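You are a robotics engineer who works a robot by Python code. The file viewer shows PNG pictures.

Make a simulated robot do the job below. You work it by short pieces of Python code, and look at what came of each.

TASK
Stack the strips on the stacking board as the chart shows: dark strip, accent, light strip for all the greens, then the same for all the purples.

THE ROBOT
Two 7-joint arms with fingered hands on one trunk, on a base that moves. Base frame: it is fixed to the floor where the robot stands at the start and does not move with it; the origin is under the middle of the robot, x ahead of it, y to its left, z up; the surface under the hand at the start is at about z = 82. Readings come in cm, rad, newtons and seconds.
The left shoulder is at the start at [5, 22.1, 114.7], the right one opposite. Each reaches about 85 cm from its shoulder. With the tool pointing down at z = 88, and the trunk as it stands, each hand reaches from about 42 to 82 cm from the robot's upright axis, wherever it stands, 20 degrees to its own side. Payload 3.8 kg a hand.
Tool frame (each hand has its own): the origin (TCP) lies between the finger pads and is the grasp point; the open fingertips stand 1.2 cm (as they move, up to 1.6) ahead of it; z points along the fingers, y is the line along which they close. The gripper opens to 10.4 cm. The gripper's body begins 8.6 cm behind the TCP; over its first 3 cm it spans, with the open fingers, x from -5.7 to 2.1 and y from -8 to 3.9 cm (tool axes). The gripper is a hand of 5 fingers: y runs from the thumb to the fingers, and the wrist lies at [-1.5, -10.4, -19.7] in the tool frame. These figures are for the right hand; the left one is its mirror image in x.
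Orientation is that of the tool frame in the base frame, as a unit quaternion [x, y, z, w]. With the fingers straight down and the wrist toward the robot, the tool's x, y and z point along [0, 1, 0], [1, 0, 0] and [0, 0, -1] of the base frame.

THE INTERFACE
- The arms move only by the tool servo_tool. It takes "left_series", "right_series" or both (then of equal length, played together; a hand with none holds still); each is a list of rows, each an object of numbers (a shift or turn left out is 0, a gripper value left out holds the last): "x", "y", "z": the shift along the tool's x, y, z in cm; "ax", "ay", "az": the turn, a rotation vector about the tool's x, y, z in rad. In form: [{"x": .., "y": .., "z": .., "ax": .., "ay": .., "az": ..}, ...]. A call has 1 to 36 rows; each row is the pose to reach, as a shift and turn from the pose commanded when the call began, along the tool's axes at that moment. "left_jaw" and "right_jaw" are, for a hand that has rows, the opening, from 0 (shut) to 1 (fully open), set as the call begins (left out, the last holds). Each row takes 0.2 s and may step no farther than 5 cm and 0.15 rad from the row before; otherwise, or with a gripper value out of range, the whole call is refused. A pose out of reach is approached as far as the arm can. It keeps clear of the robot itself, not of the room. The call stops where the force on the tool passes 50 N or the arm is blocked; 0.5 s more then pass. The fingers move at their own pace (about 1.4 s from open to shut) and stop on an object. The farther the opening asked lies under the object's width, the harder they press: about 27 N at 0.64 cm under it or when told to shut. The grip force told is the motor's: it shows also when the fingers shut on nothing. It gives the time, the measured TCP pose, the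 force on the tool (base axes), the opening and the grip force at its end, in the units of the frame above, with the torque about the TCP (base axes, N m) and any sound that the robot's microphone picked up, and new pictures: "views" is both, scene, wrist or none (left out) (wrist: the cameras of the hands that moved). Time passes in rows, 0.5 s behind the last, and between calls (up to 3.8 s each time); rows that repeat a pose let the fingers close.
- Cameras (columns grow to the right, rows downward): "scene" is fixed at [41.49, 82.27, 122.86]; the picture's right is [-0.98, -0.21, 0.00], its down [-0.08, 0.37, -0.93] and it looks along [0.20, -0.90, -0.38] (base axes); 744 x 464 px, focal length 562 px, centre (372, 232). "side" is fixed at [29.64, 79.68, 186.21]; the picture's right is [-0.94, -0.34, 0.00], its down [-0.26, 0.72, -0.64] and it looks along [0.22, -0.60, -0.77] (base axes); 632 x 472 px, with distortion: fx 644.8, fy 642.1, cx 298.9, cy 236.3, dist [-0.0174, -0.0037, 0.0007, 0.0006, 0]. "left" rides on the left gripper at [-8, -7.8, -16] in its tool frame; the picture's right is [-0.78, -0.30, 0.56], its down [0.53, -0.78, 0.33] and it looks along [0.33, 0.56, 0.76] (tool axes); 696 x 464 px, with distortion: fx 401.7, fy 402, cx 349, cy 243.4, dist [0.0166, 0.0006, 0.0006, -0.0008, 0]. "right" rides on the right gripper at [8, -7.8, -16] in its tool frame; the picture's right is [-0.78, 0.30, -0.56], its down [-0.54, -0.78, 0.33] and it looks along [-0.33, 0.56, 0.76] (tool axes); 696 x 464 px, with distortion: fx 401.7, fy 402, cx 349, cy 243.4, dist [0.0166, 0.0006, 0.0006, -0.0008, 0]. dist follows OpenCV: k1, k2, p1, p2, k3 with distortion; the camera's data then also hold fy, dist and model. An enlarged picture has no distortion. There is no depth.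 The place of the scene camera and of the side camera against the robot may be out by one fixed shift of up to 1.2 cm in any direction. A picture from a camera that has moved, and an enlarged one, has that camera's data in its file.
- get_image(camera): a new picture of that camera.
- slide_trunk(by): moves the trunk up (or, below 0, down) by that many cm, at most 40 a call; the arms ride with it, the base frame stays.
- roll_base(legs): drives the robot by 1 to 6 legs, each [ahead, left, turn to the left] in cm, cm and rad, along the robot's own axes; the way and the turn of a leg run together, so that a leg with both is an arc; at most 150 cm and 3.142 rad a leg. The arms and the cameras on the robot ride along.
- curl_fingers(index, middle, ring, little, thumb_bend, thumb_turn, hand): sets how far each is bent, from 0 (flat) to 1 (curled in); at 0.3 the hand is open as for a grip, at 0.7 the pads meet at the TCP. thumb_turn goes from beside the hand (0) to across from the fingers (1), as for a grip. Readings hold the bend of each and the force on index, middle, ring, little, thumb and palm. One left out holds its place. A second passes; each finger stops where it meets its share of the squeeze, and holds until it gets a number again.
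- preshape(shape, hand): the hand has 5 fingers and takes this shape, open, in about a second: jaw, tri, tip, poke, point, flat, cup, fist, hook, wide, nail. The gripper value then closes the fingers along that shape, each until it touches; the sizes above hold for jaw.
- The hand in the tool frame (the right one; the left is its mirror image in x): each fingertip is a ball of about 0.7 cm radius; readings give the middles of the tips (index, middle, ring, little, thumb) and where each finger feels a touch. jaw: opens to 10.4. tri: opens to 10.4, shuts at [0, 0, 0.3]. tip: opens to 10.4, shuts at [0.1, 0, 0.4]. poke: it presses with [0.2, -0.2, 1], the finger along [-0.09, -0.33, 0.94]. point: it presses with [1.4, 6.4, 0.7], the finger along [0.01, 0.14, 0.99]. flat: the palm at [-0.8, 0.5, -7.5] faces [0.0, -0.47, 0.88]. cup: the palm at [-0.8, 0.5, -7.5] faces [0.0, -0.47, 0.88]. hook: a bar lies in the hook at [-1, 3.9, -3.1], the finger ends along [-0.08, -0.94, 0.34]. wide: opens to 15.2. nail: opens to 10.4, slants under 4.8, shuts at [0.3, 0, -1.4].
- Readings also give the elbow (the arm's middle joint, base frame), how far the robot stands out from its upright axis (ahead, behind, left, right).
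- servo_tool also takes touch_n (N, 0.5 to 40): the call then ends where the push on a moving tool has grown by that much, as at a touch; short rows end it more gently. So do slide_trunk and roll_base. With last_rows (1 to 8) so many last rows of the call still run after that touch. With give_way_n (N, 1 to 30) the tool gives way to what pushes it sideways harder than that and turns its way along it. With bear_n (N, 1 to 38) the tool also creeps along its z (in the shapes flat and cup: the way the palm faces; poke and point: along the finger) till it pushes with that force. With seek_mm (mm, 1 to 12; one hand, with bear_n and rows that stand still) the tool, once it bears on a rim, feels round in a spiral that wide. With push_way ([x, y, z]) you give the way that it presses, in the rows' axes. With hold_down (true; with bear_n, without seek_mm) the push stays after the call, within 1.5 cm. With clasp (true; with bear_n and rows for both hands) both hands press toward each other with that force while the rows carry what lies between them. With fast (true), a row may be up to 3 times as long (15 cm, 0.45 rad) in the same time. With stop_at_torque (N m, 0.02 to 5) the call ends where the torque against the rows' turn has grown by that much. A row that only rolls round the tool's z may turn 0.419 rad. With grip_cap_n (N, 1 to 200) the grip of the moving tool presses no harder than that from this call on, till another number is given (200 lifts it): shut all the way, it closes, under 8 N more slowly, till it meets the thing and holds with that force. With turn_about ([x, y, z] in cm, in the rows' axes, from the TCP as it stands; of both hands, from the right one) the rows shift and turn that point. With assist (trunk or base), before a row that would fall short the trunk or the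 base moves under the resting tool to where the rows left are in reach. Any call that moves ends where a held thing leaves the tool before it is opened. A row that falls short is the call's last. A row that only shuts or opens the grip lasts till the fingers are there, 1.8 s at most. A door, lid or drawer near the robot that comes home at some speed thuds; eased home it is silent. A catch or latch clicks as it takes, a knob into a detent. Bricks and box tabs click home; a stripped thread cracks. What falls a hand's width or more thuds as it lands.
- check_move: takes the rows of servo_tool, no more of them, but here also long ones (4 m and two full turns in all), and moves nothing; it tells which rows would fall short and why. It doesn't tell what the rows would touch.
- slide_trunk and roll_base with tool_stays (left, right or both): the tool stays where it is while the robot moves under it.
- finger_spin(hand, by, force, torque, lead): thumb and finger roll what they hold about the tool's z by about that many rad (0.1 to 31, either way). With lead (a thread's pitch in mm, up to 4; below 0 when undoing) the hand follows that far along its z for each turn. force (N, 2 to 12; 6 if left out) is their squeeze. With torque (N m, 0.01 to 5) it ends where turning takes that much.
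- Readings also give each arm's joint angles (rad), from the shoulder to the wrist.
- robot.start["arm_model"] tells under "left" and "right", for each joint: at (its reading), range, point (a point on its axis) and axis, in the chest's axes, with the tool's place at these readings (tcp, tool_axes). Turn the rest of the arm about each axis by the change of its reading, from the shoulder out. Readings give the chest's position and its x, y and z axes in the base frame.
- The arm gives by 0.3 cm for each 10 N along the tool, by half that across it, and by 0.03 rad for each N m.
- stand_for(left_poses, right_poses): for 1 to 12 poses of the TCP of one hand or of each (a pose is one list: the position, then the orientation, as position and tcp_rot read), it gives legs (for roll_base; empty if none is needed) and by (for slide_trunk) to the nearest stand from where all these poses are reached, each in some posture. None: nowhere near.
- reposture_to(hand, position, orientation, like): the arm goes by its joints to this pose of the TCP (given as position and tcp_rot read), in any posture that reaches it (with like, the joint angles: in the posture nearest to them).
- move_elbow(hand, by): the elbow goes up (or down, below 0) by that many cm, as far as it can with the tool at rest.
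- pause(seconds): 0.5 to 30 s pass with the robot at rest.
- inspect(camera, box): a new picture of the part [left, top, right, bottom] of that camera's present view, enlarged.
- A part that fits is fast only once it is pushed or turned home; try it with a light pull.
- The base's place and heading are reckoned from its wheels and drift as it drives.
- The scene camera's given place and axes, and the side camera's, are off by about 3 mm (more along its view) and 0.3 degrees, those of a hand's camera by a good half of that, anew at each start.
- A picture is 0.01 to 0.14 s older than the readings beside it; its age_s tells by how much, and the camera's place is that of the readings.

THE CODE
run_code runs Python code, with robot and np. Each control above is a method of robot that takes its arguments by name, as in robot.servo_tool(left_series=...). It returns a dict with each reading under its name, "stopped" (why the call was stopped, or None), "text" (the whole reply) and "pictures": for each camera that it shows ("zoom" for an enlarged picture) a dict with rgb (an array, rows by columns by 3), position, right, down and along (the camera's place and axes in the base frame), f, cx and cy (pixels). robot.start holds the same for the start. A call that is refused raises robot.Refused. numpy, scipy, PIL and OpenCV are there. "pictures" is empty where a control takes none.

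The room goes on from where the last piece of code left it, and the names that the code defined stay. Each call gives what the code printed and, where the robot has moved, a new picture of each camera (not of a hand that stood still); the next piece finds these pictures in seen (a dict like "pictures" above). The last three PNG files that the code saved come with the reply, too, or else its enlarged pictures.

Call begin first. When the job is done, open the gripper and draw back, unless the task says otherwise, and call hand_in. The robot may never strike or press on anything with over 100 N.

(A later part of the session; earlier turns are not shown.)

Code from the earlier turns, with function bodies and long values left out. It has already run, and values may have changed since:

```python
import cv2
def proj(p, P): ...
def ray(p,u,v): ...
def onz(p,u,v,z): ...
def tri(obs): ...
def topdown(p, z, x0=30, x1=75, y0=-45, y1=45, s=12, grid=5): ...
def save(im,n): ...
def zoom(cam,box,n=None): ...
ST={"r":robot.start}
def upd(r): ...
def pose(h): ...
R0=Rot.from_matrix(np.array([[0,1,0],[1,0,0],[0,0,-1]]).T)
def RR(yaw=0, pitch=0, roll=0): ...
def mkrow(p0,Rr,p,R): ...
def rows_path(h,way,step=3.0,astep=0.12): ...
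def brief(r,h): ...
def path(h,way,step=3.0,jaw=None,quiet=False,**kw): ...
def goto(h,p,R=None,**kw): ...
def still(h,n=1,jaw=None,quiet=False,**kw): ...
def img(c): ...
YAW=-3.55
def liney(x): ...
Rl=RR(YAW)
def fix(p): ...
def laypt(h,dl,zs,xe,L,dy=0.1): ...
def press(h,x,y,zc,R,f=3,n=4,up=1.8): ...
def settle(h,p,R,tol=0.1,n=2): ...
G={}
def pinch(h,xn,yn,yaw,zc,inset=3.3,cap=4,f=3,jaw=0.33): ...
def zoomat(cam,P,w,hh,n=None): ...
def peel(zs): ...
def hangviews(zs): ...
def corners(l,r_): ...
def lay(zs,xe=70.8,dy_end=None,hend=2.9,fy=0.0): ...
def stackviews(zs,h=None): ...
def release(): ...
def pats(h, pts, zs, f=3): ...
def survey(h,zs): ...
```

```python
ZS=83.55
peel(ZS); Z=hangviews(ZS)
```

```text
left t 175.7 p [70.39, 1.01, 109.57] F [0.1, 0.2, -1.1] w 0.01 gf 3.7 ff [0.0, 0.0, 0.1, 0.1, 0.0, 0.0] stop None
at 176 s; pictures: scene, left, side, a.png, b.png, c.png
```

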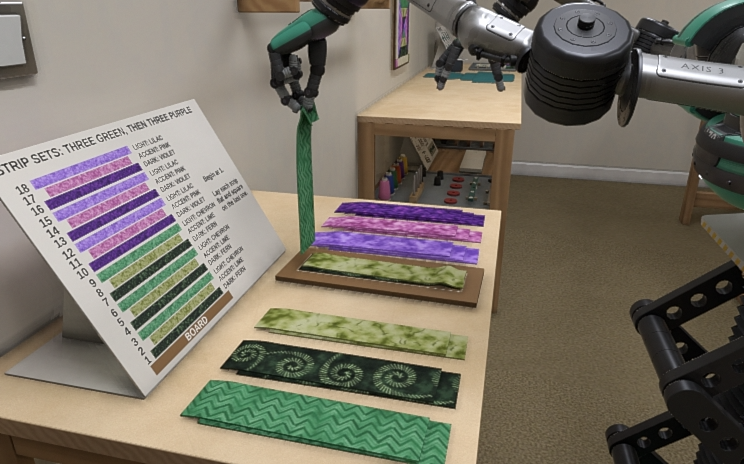

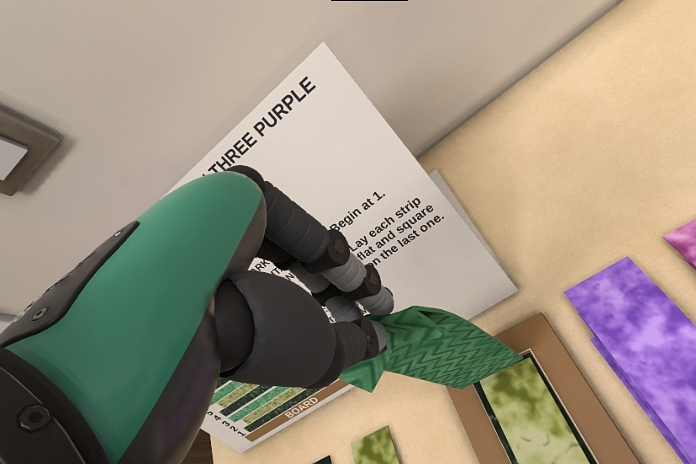

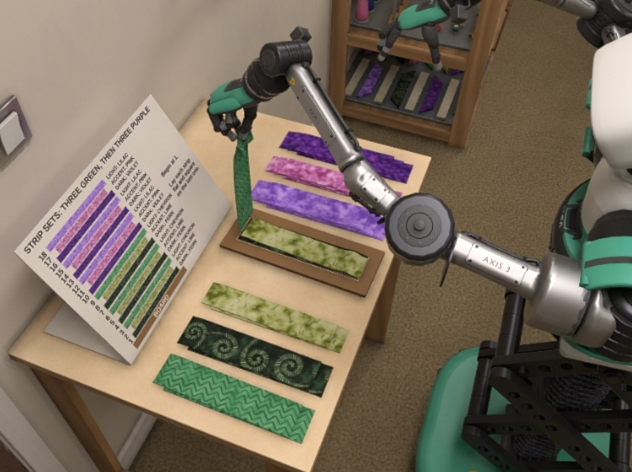

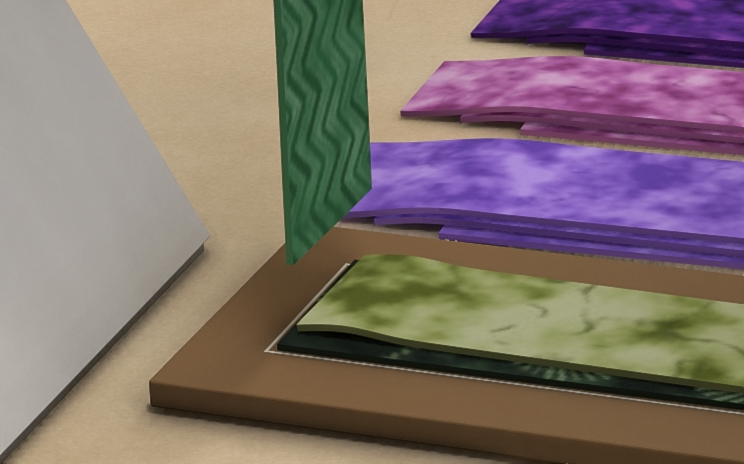

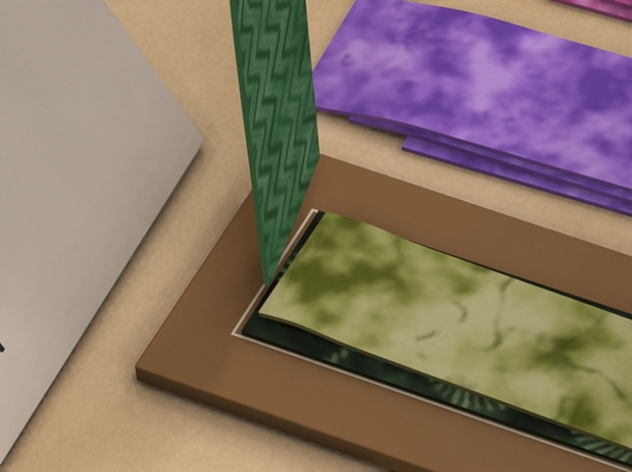

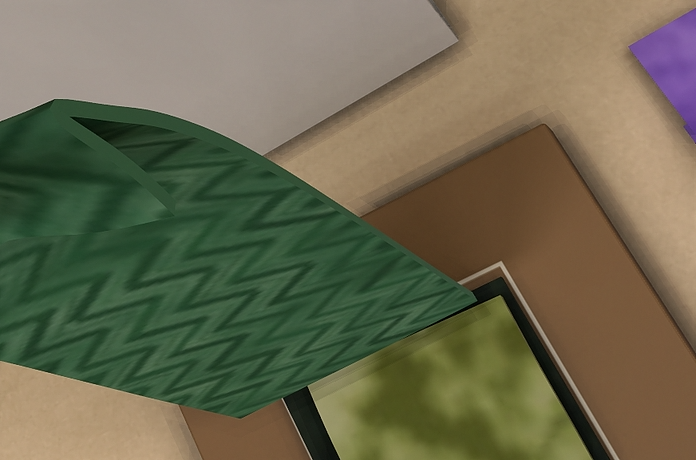

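```python
corners([(292,265),(269,288),(242,418)],[(372,187),(320,155),(476,299)])
upd(robot.pause(seconds=4)); Z=hangviews(ZS)
```

```text
[70.03  4.58 86.22] [array([11.4, -5.6]), array([-14.8,   4.2]), array([9. , 3.1])]
[70.03 -1.73 86.26] [array([ -2.9, -10.5]), array([ 2.8, 12.1]), array([ 4.4, -7.1])]
mid-tcp [ -0.36   0.41 -23.33] yaw 0.0 width 6.32
at 180 s; pictures: scene, side, a.png, b.png, c.png
```

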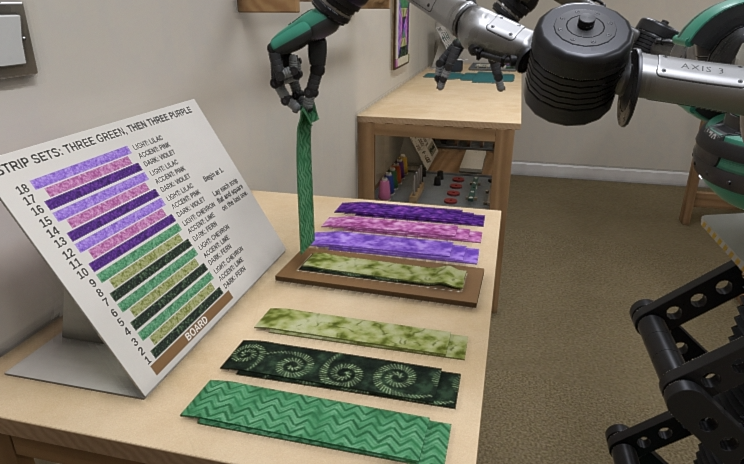

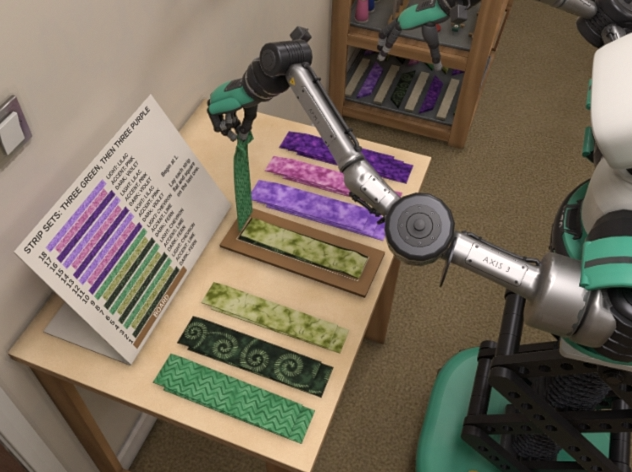

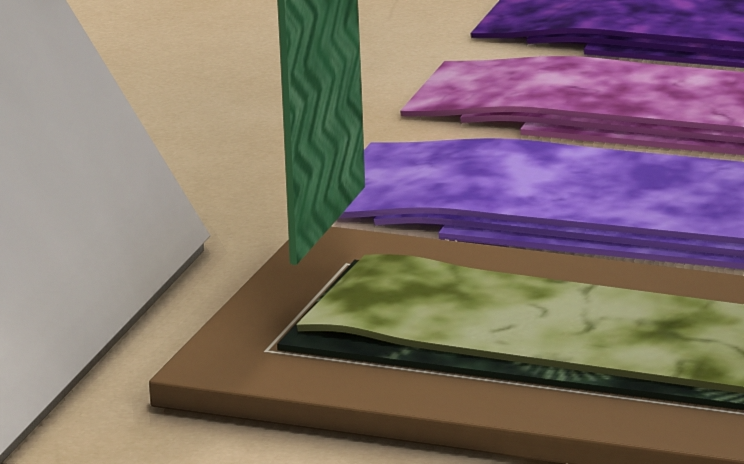

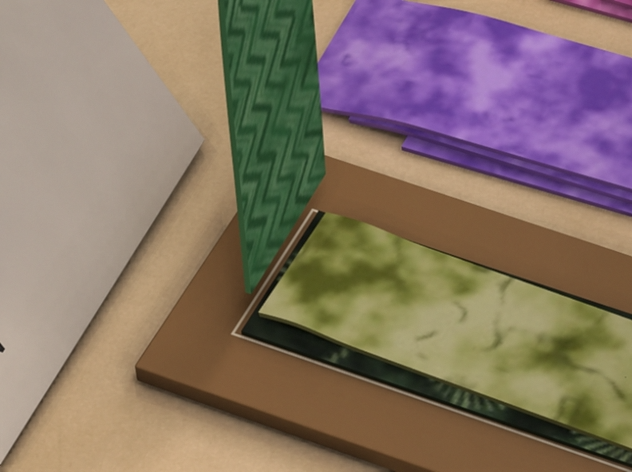

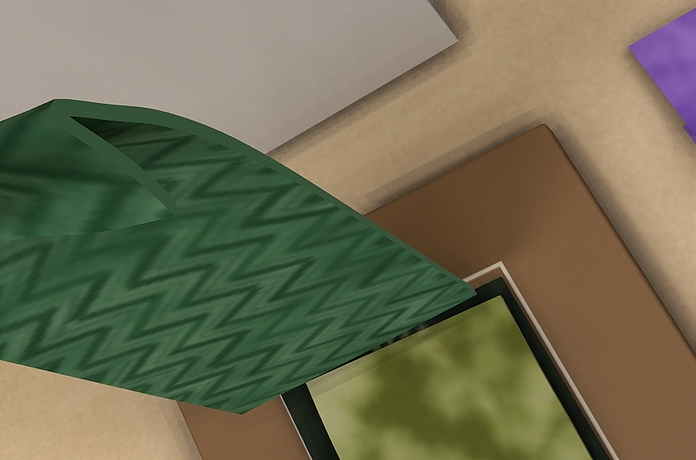

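```python
o1=G["off"].copy();t1=G["tw"]
corners([(297,265),(250,294),(243,414)],[(364,186),(325,175),(477,295)])
G["off"]=(G["off"]+o1)/2; G["tw"]=(G["tw"]+t1)/2
lay(ZS,xe=70.8,dy_end=G["dy"]-0.1); stackviews(ZS)
```

```text
[70.22  4.67 86.1 ] [array([-0.4, -1.3]), array([-1.4,  0.8]), array([2.5, 1.6])]
[70.05 -1.6  85.98] [array([3.7, 0.3]), array([-3.5, -0.4]), array([0.6, 0.3])]
mid-tcp [ -0.26   0.52 -23.53] yaw -1.5 width 6.28
left t 191.5 p [50.21, 2.0, 87.15] F [-1.0, -0.3, 0.5] w 0.01 gf 4.1 ff [0.1, 0.0, 0.0, 0.0, 0.0, 0.0] stop None
at 192 s; pictures: scene, left, side, a.png, b.png
```

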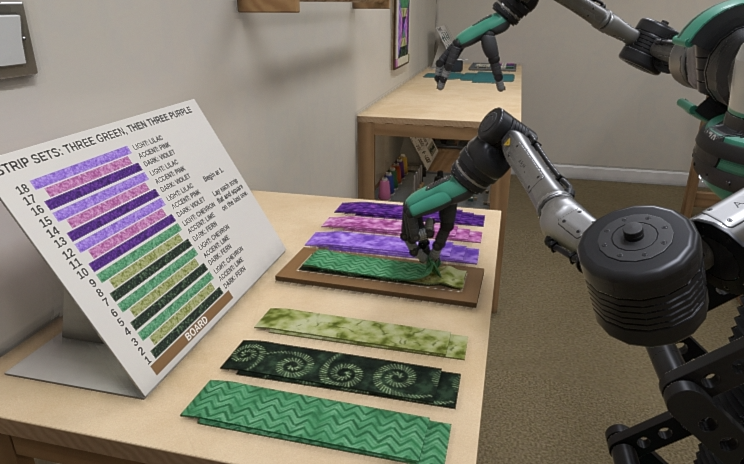

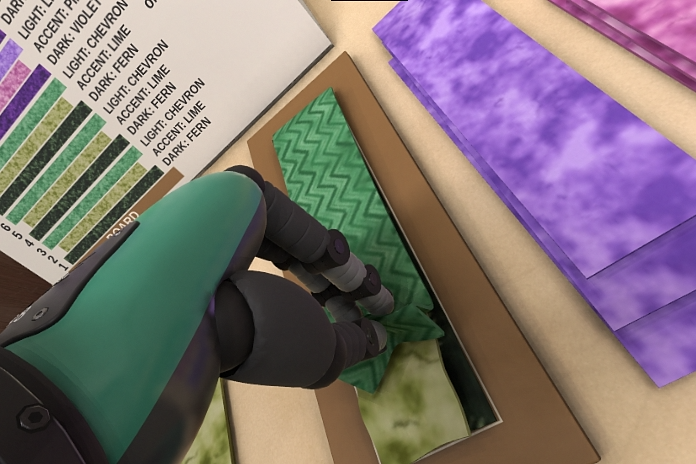

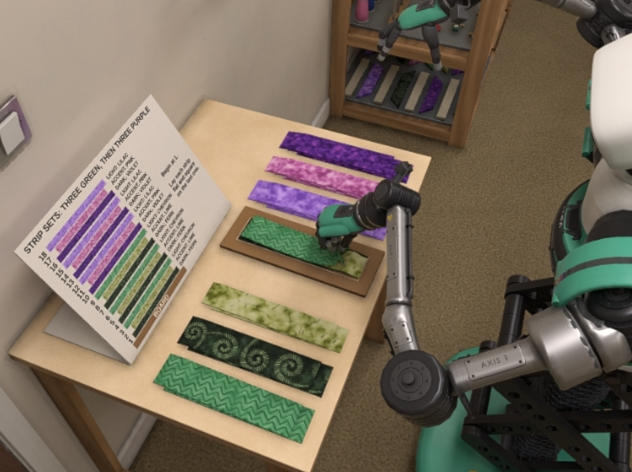

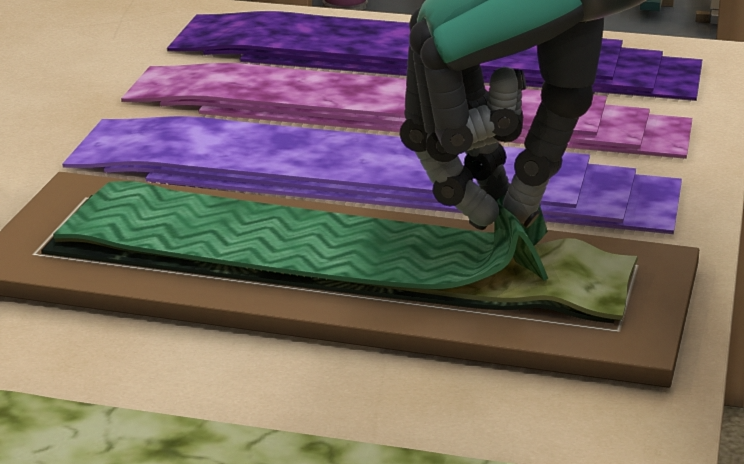

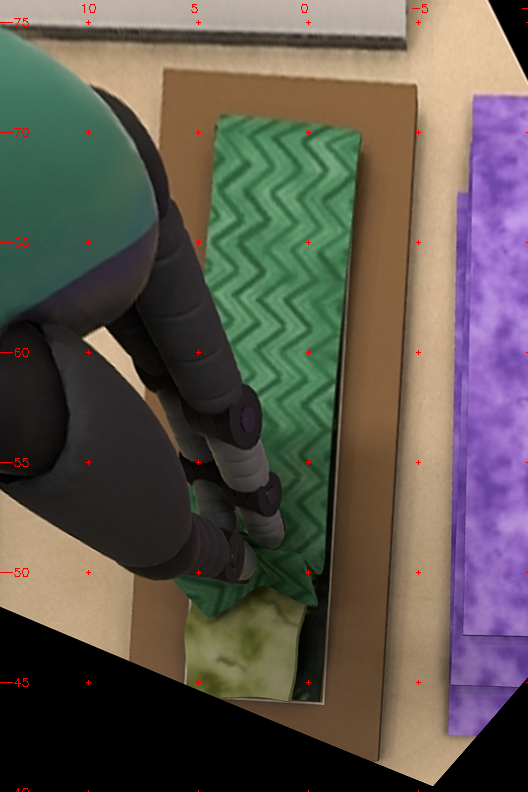

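```python
release()
zoomat("scene",(58,2,84),220,130,"a.png")
za=zoom("scene",[380,235,490,305],"b.png")
```

```text
left t 193.5 p [50.22, 1.97, 87.17] F [0.6, -0.1, 0.0] w 3.63 gf 0.0 ff [0.0, 0.1, 0.0, 0.0, 0.0, 0.1] stop None
at 195 s; pictures: scene, left, side, a.png, b.png
```

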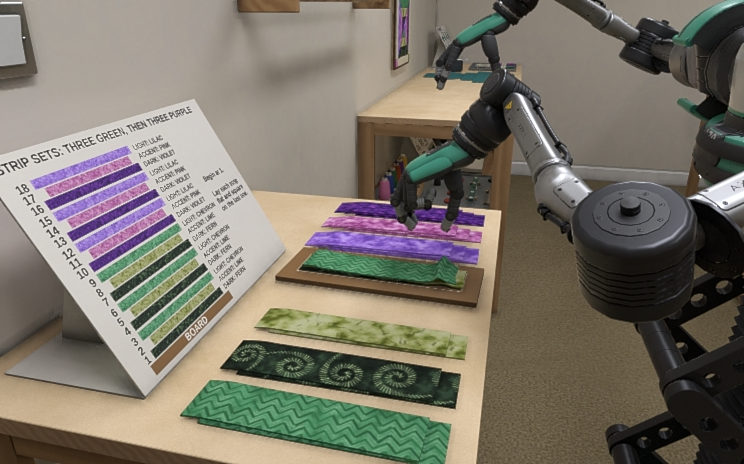

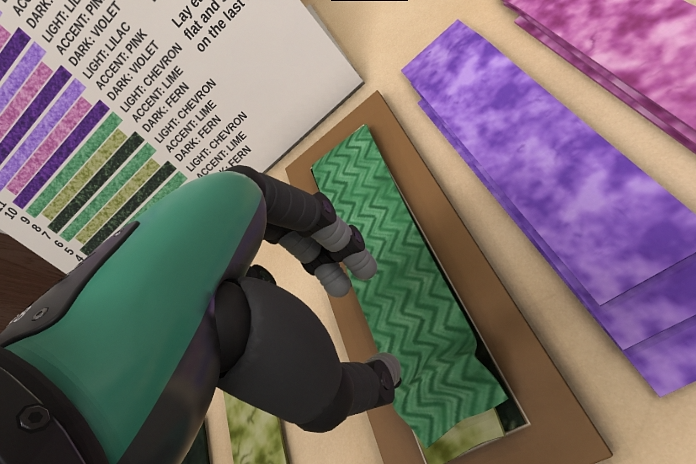

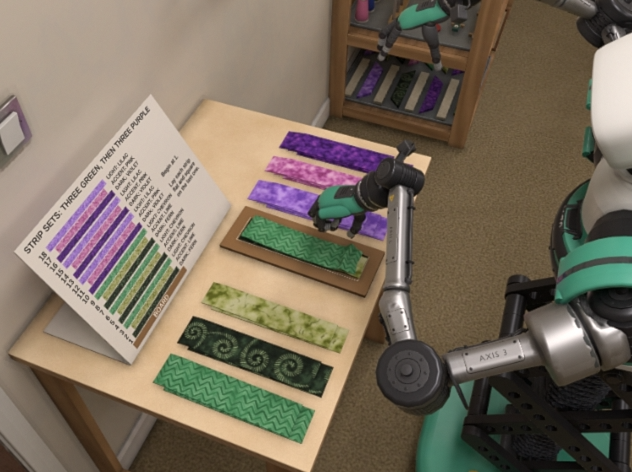

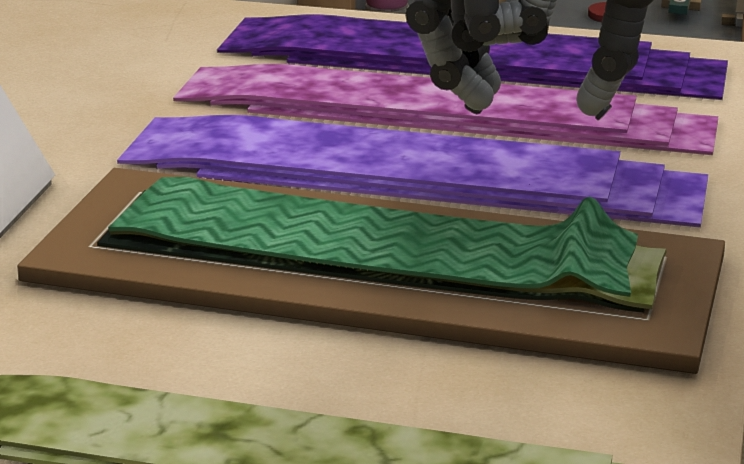

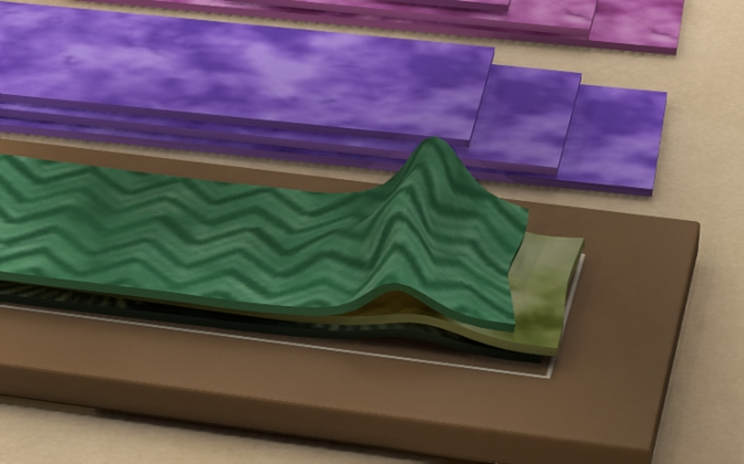

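```python
def spread(h,x,dy,zs,j0=0.2,j1=0.33,f=2.5):
    zc=zs+1.15; y=liney(x)+dy
    goto(h,(x,y,zc+3),Rl,jaw=j0,quiet=True)
    still(h,1,jaw=j0,quiet=True)
    path(h,[((x,y,zc+1.2),Rl,0.8),((x,y,zc+0.25),Rl,0.3)],quiet=True)
    r=still(h,4,bear_n=f); print(r[h+"_fingertips"])
    sh=-(j1-j0)*10.4/2
    r=upd(robot.servo_tool(**{h+"_series":[{"y":sh},{"y":sh},{"y":sh}],h+"_jaw":j1},bear_n=f)); brief(r,h); print(r[h+"_fingertips"])
    p,_=pose(h)
    goto(h,p+[0,0,4],Rl,step=1,quiet=True)
spread("left",48.1,0,83.8)
za=zoom("scene",[380,235,490,305],"b.png")
```

```text
left t 198.8 p [48.12, 2.27, 84.93] F [0.0, -0.6, 2.3] w 2.15 gf 0.1 ff [0.0, 0.0, 0.1, 0.0, 0.0, 0.1] stop None
[[-0.89, 1.77, 0.37], [0.81, 1.73, 0.45], [2.54, -0.6, -5.46], [3.77, -0.75, -6.11], [-0.04, -1.8, 0.33]]
left t 199.9 p [47.42, 2.36, 84.82] F [0.2, -0.3, 1.2] w 2.88 gf 12.9 ff [0.1, 0.0, 0.0, 0.0, 0.0, 0.0] stop None
[[-0.73, 1.98, 0.24], [0.84, 1.91, 0.27], [2.48, -0.69, -5.75], [3.63, -0.78, -6.35], [-0.11, -0.64, -0.06]]
at 201 s; pictures: scene, left, side, b.png
```

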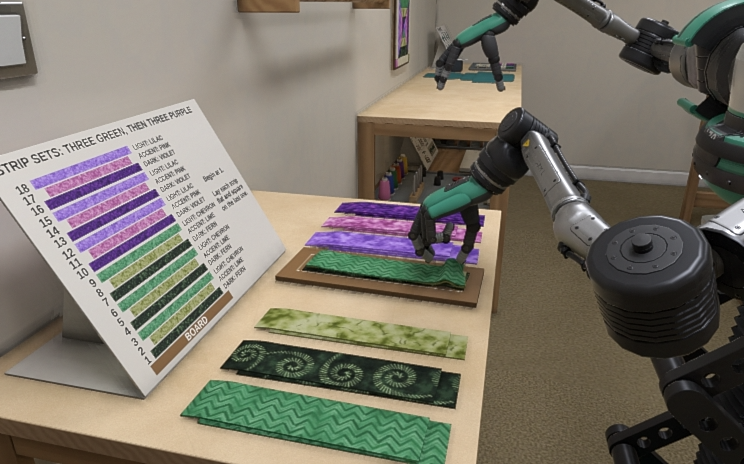

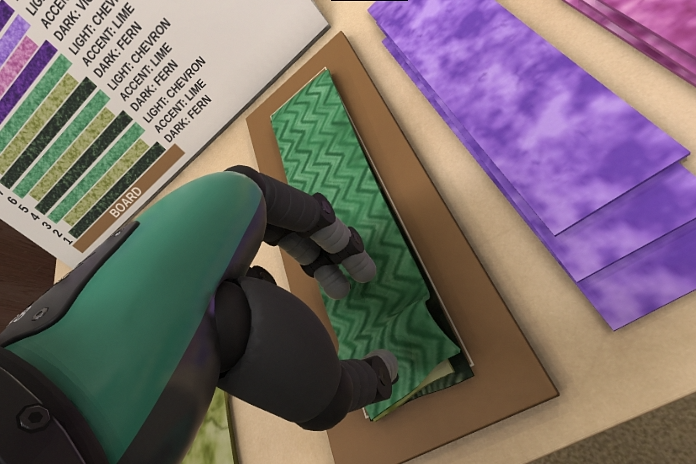

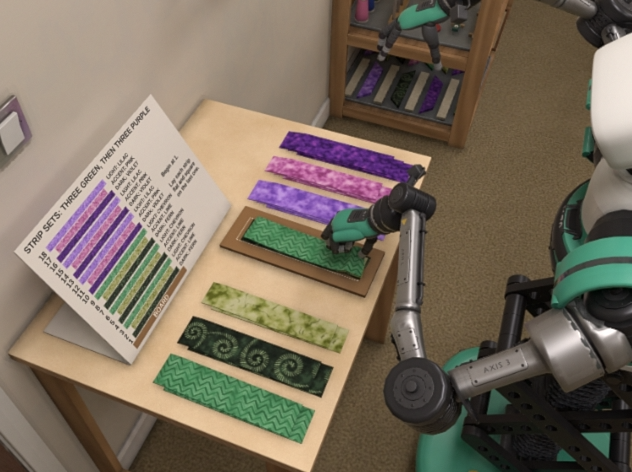

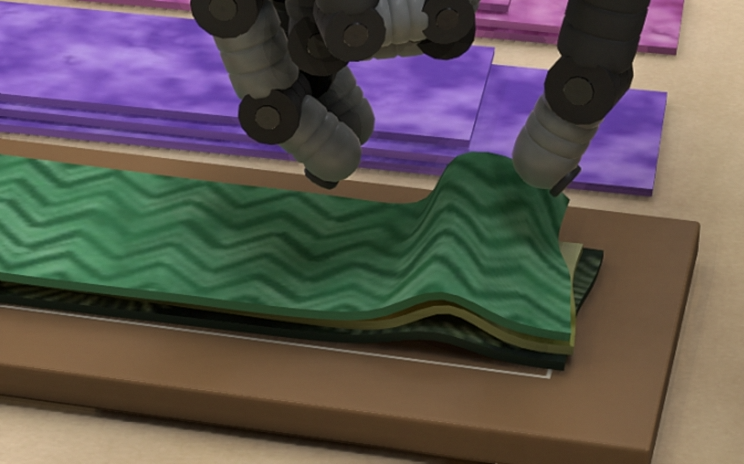

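```python
print(ST["r"]["left_fingertips"], ST["r"]["left_grip_width"])
zc=survey("left",83.8)
za=zoom("scene",[380,235,490,305],"c.png")
```

```text
[[-0.81, 2.38, 0.37], [0.84, 2.24, 0.39], [2.55, -0.7, -5.62], [3.66, -0.83, -6.25], [0.0, -2.45, 0.24]] 3.41
at 204 s; pictures: scene, left, side, b.png, a.png, c.png
```

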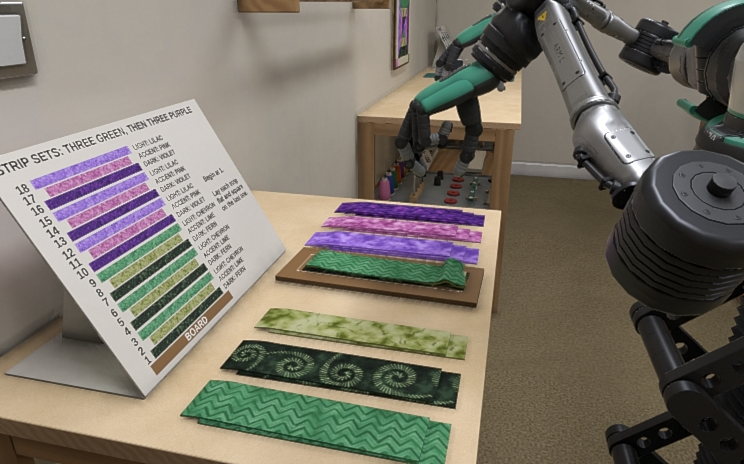

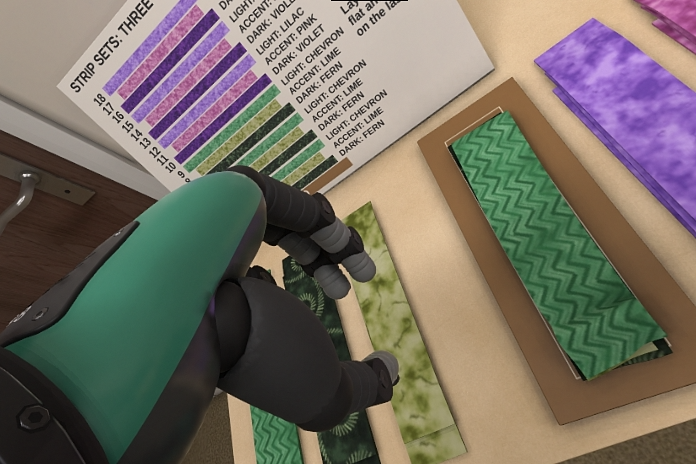

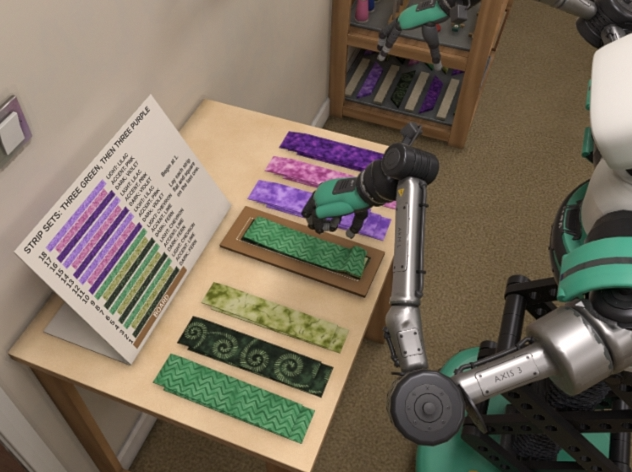

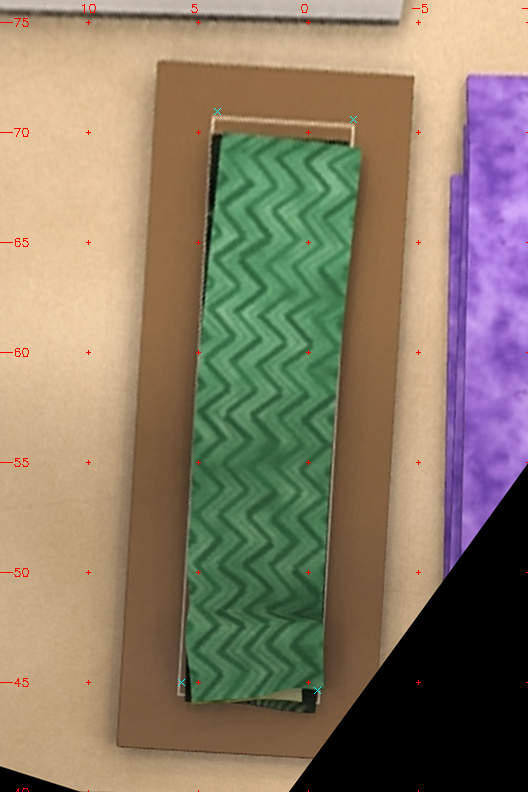

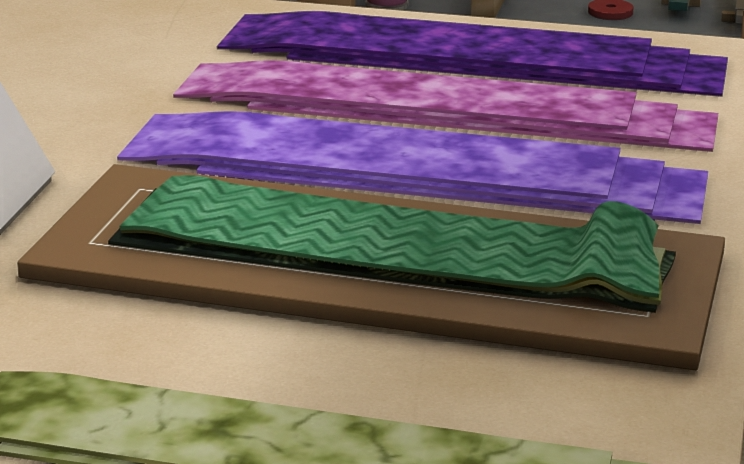

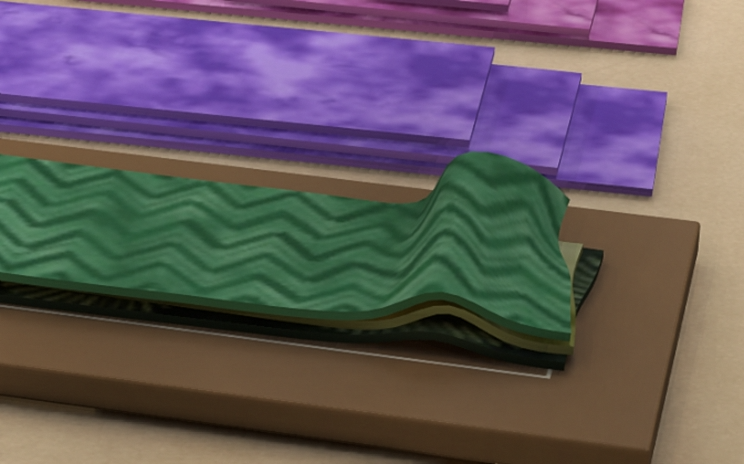

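```python
def fpress(h,pts,zs,f=3,up=2.6,n=3):
    # open tri hand: index and middle tips press, thumb is far behind
    zc=zs+1.15
    first=True
    for x,dy in pts:
        c=np.array([x,liney(x)+dy,0])-Rl.apply([0,5.8,0])
        if first:
            goto(h,(c[0],c[1],zc+up+2),Rl,jaw=1.0,quiet=True); r=still(h,1,jaw=1.0,quiet=True); first=False
        path(h,[((c[0]+0.3,c[1],zc+up),Rl,2),((c[0],c[1],zc+0.25),Rl,0.5)],quiet=True)
        r=still(h,n,bear_n=f)
        p,_=pose(h)
        goto(h,(p[0],p[1],zc+up),Rl,step=1,quiet=True)
    return r
r=fpress("left",[(47.3,-1.4)],83.75); print(r["left_fingertips"])
p,_=pose("left"); goto("left",p+[0,0,4],Rl)
za=zoom("scene",[380,235,490,305],"c.png")
```

```text
left t 208.5 p [41.61, 1.49, 84.83] F [-0.3, 0.3, 0.9] w 9.84 gf 0.1 ff [0.0, 0.0, 0.0, 0.0, 0.0, 0.0] stop None
[[-0.84, 5.79, 0.29], [0.82, 5.94, 0.43], [2.55, -0.7, -5.62], [3.66, -0.83, -6.25], [-0.08, -5.9, 0.22]]
left t 210.5 p [41.38, 1.44, 91.71] F [-0.4, -0.4, 0.2] w 9.84 gf 0.0 ff [0.1, 0.1, 0.0, 0.1, 0.0, 0.0] stop None
at 210 s; pictures: scene, left, side, c.png
```

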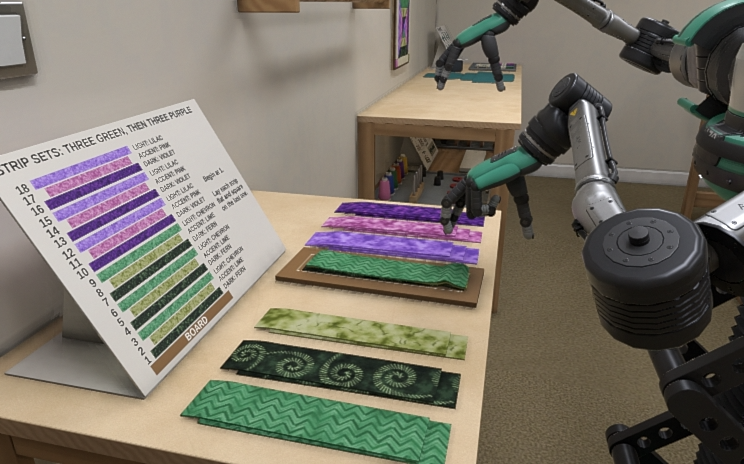

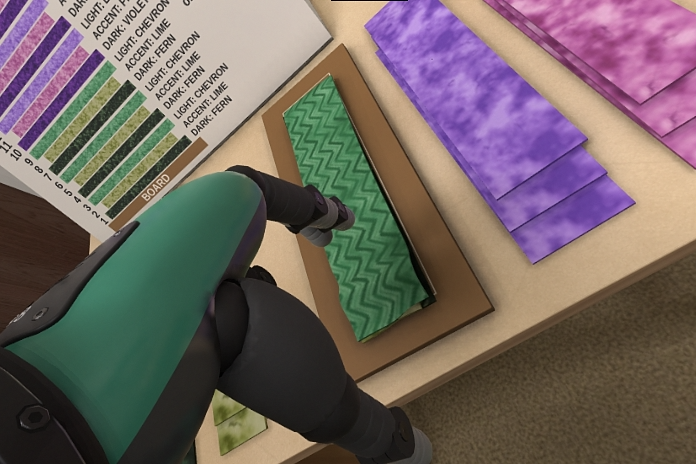

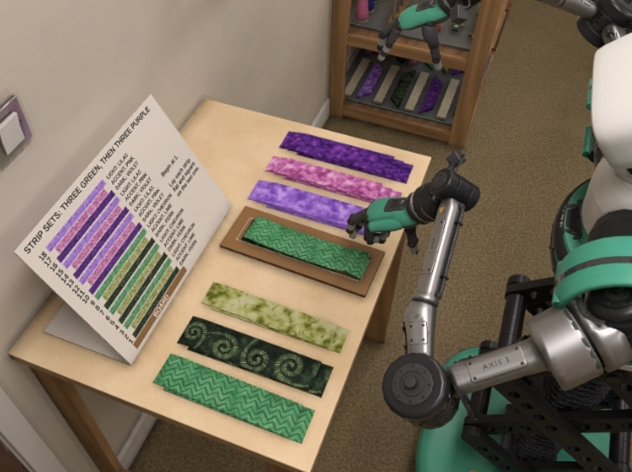

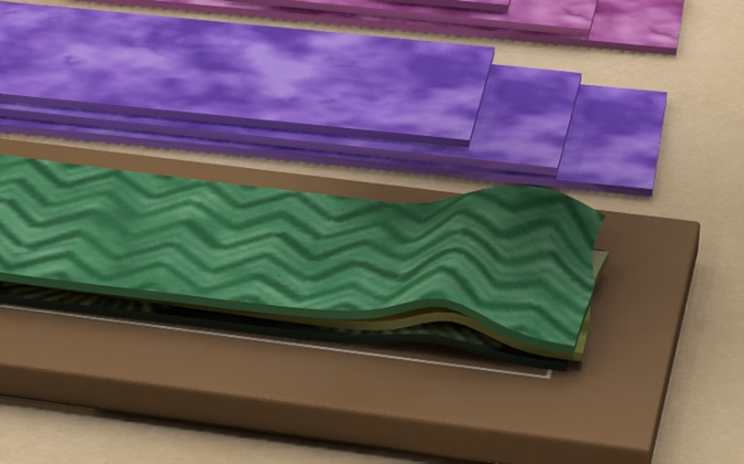

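```python
r=fpress("left",[(46.8,1.7),(46.6,-1.8),(45.2,-1.8),(45.0,0.3)],83.7,up=2.0,n=4)
p,_=pose("left"); goto("left",p+[0,0,4],Rl)
za=zoom("scene",[380,235,490,305],"c.png")
zb=zoom("side",[300,220,400,295],"b.png")
```

```text
left t 214.1 p [41.11, 4.91, 84.8] F [-0.2, 0.0, 3.5] w 9.84 gf 0.1 ff [0.0, 0.0, 0.0, 0.0, 0.0, 0.0] stop None
left t 218.1 p [40.79, 1.35, 84.95] F [-0.5, -0.4, 1.4] w 9.82 gf 0.1 ff [0.1, 0.0, 0.1, 0.1, 0.0, 0.0] stop None
left t 221.4 p [39.36, 1.26, 84.81] F [-0.8, -0.2, 1.5] w 9.82 gf 0.1 ff [0.0, 0.1, 0.1, 0.0, 0.0, 0.0] stop None
left t 225.3 p [39.31, 3.22, 84.67] F [-0.5, 1.3, 3.0] w 9.8 gf 0.0 ff [0.1, 0.1, 0.0, 0.1, 0.0, 0.0] stop None
left t 227.1 p [39.27, 3.28, 90.74] F [-0.5, -0.3, 0.2] w 9.83 gf 0.0 ff [0.1, 0.0, 0.1, 0.1, 0.0, 0.1] stop None
at 227 s; pictures: scene, left, side, c.png, b.png
```

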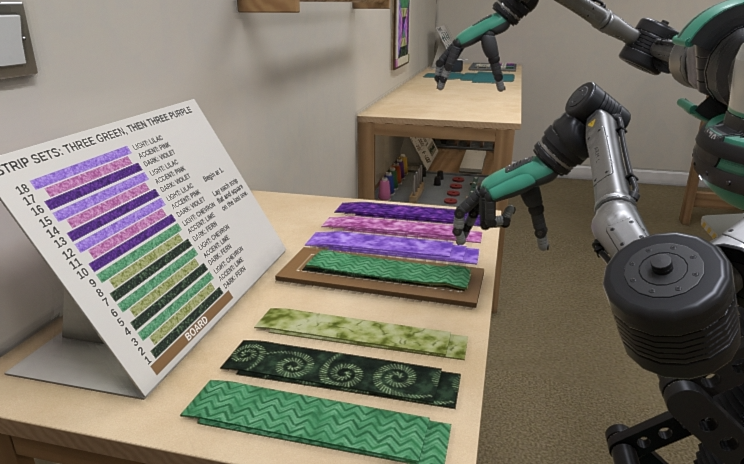

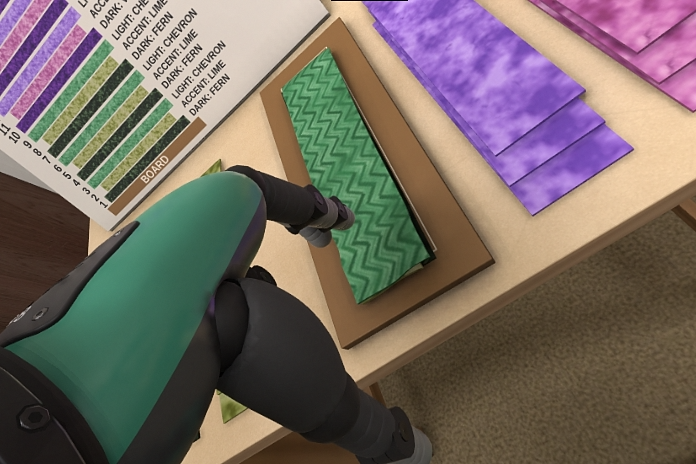

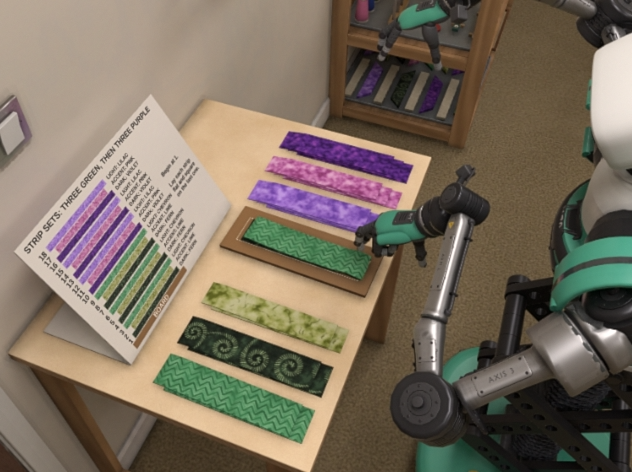

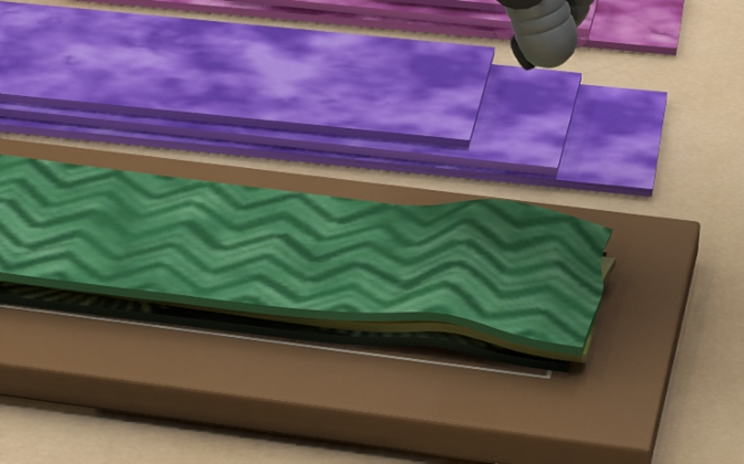

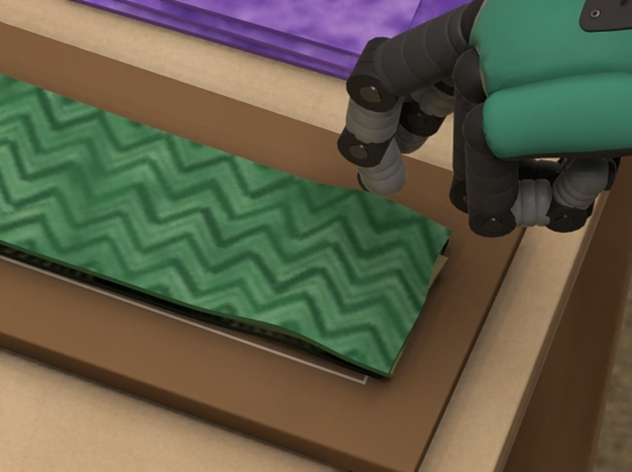

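```python
def drag(h,x,dy,zs,mv,f=3):
    zc=zs+1.15; y=liney(x)+dy
    goto(h,(x,y,zc+3.5),Rl,jaw=0.08,quiet=True); still(h,1,jaw=0.08,quiet=True)
    path(h,[((x,y,zc+1.2),Rl,0.8),((x,y,zc+0.25),Rl,0.3)],quiet=True)
    r=still(h,5,bear_n=f); p,R=pose(h)
    n=max(2,int(np.linalg.norm(mv)/0.15))
    rows=[mkrow(p,R,p+np.array([mv[0],mv[1],0])*i/n,R) for i in range(1,n+1)]
    r=upd(robot.servo_tool(**{h+"_series":rows},bear_n=f)); brief(r,h); print(r[h+"_fingertips"])
    p,_=pose(h); goto(h,p+[0,0,4],Rl,step=1,quiet=True)
goto("left",(55,2,92),Rl,jaw=0.08)
drag("left",66.5,0,83.72,(0.95,0.0))
zc=survey("left",83.8)
```

```text
left t 228.8 p [55.13, 2.07, 92.26] F [-0.3, -0.4, 0.3] w 1.57 gf 0.4 ff [0.0, 0.1, 0.0, 0.1, 0.1, 0.0] stop None
left t 233.5 p [66.71, 1.3, 84.86] F [-0.7, 1.2, 2.5] w 0.75 gf 0.0 ff [0.0, 0.0, 0.0, 0.1, 0.1, 0.0] stop None
left t 235.1 p [67.59, 1.33, 84.89] F [-1.8, -0.3, 2.8] w 0.98 gf 0.1 ff [0.0, 0.0, 0.0, 0.1, 0.0, 0.0] stop None
[[-0.86, 1.13, 0.4], [0.89, 1.2, 0.35], [2.47, -0.74, -5.45], [3.64, -0.78, -6.18], [-0.03, -1.29, 0.3]]
at 239 s; pictures: scene, left, side, b.png, a.png
```

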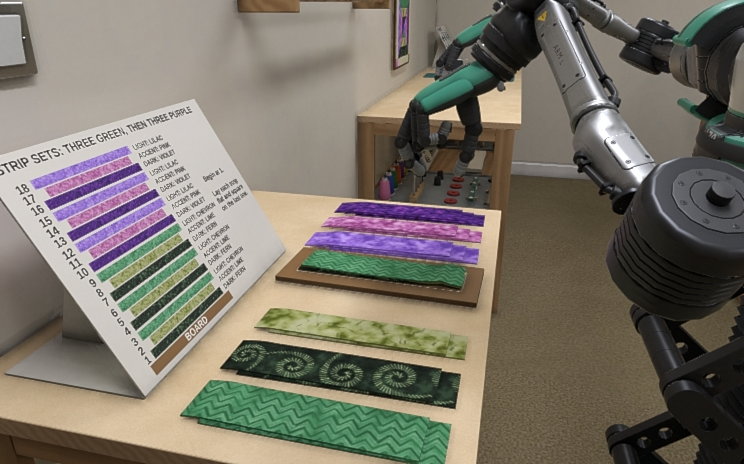

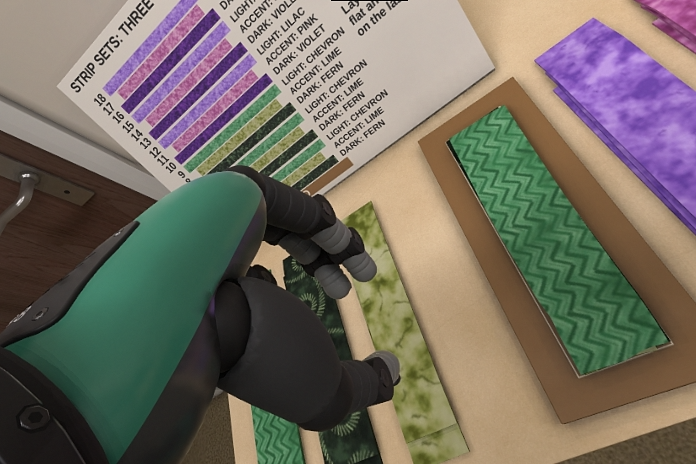

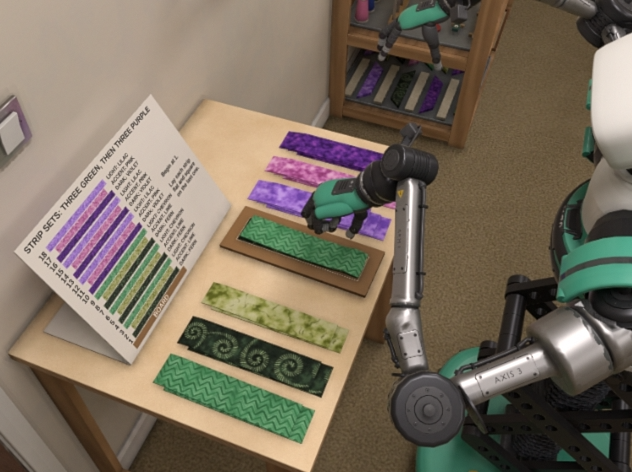

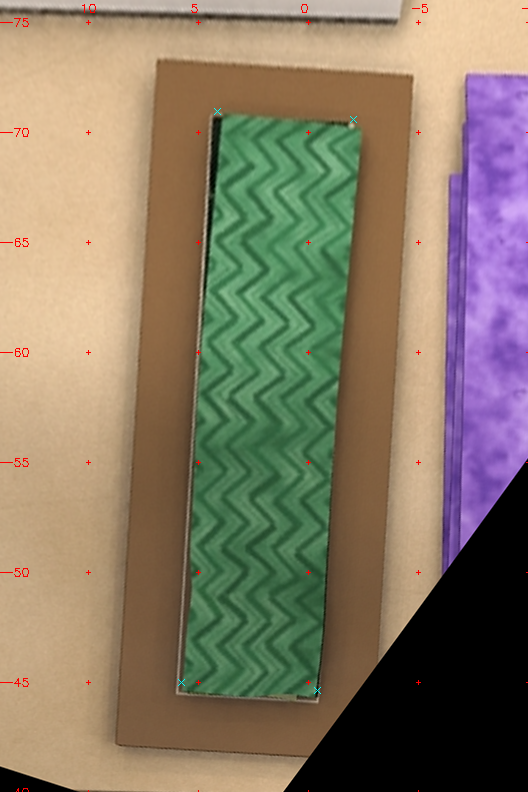

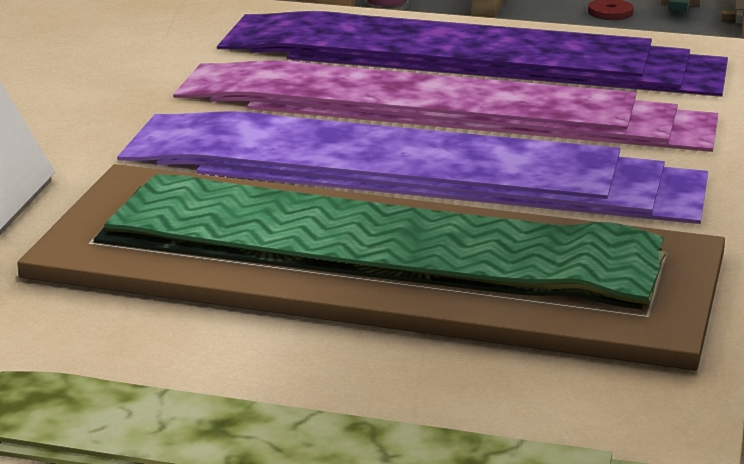

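```python
def pileview(h,P,z,y0,y1,n):
    goto(h,P,R0,quiet=True); still(h,2,quiet=True)
    zc=img(h); im=topdown(zc,z,40,76,y0,y1,s=22,grid=5); save(im,n); return zc
zc=pileview("left",(47,34,103),82.5,12,44,"a.png")
```

```text
at 242 s; pictures: scene, left, side, a.png
```

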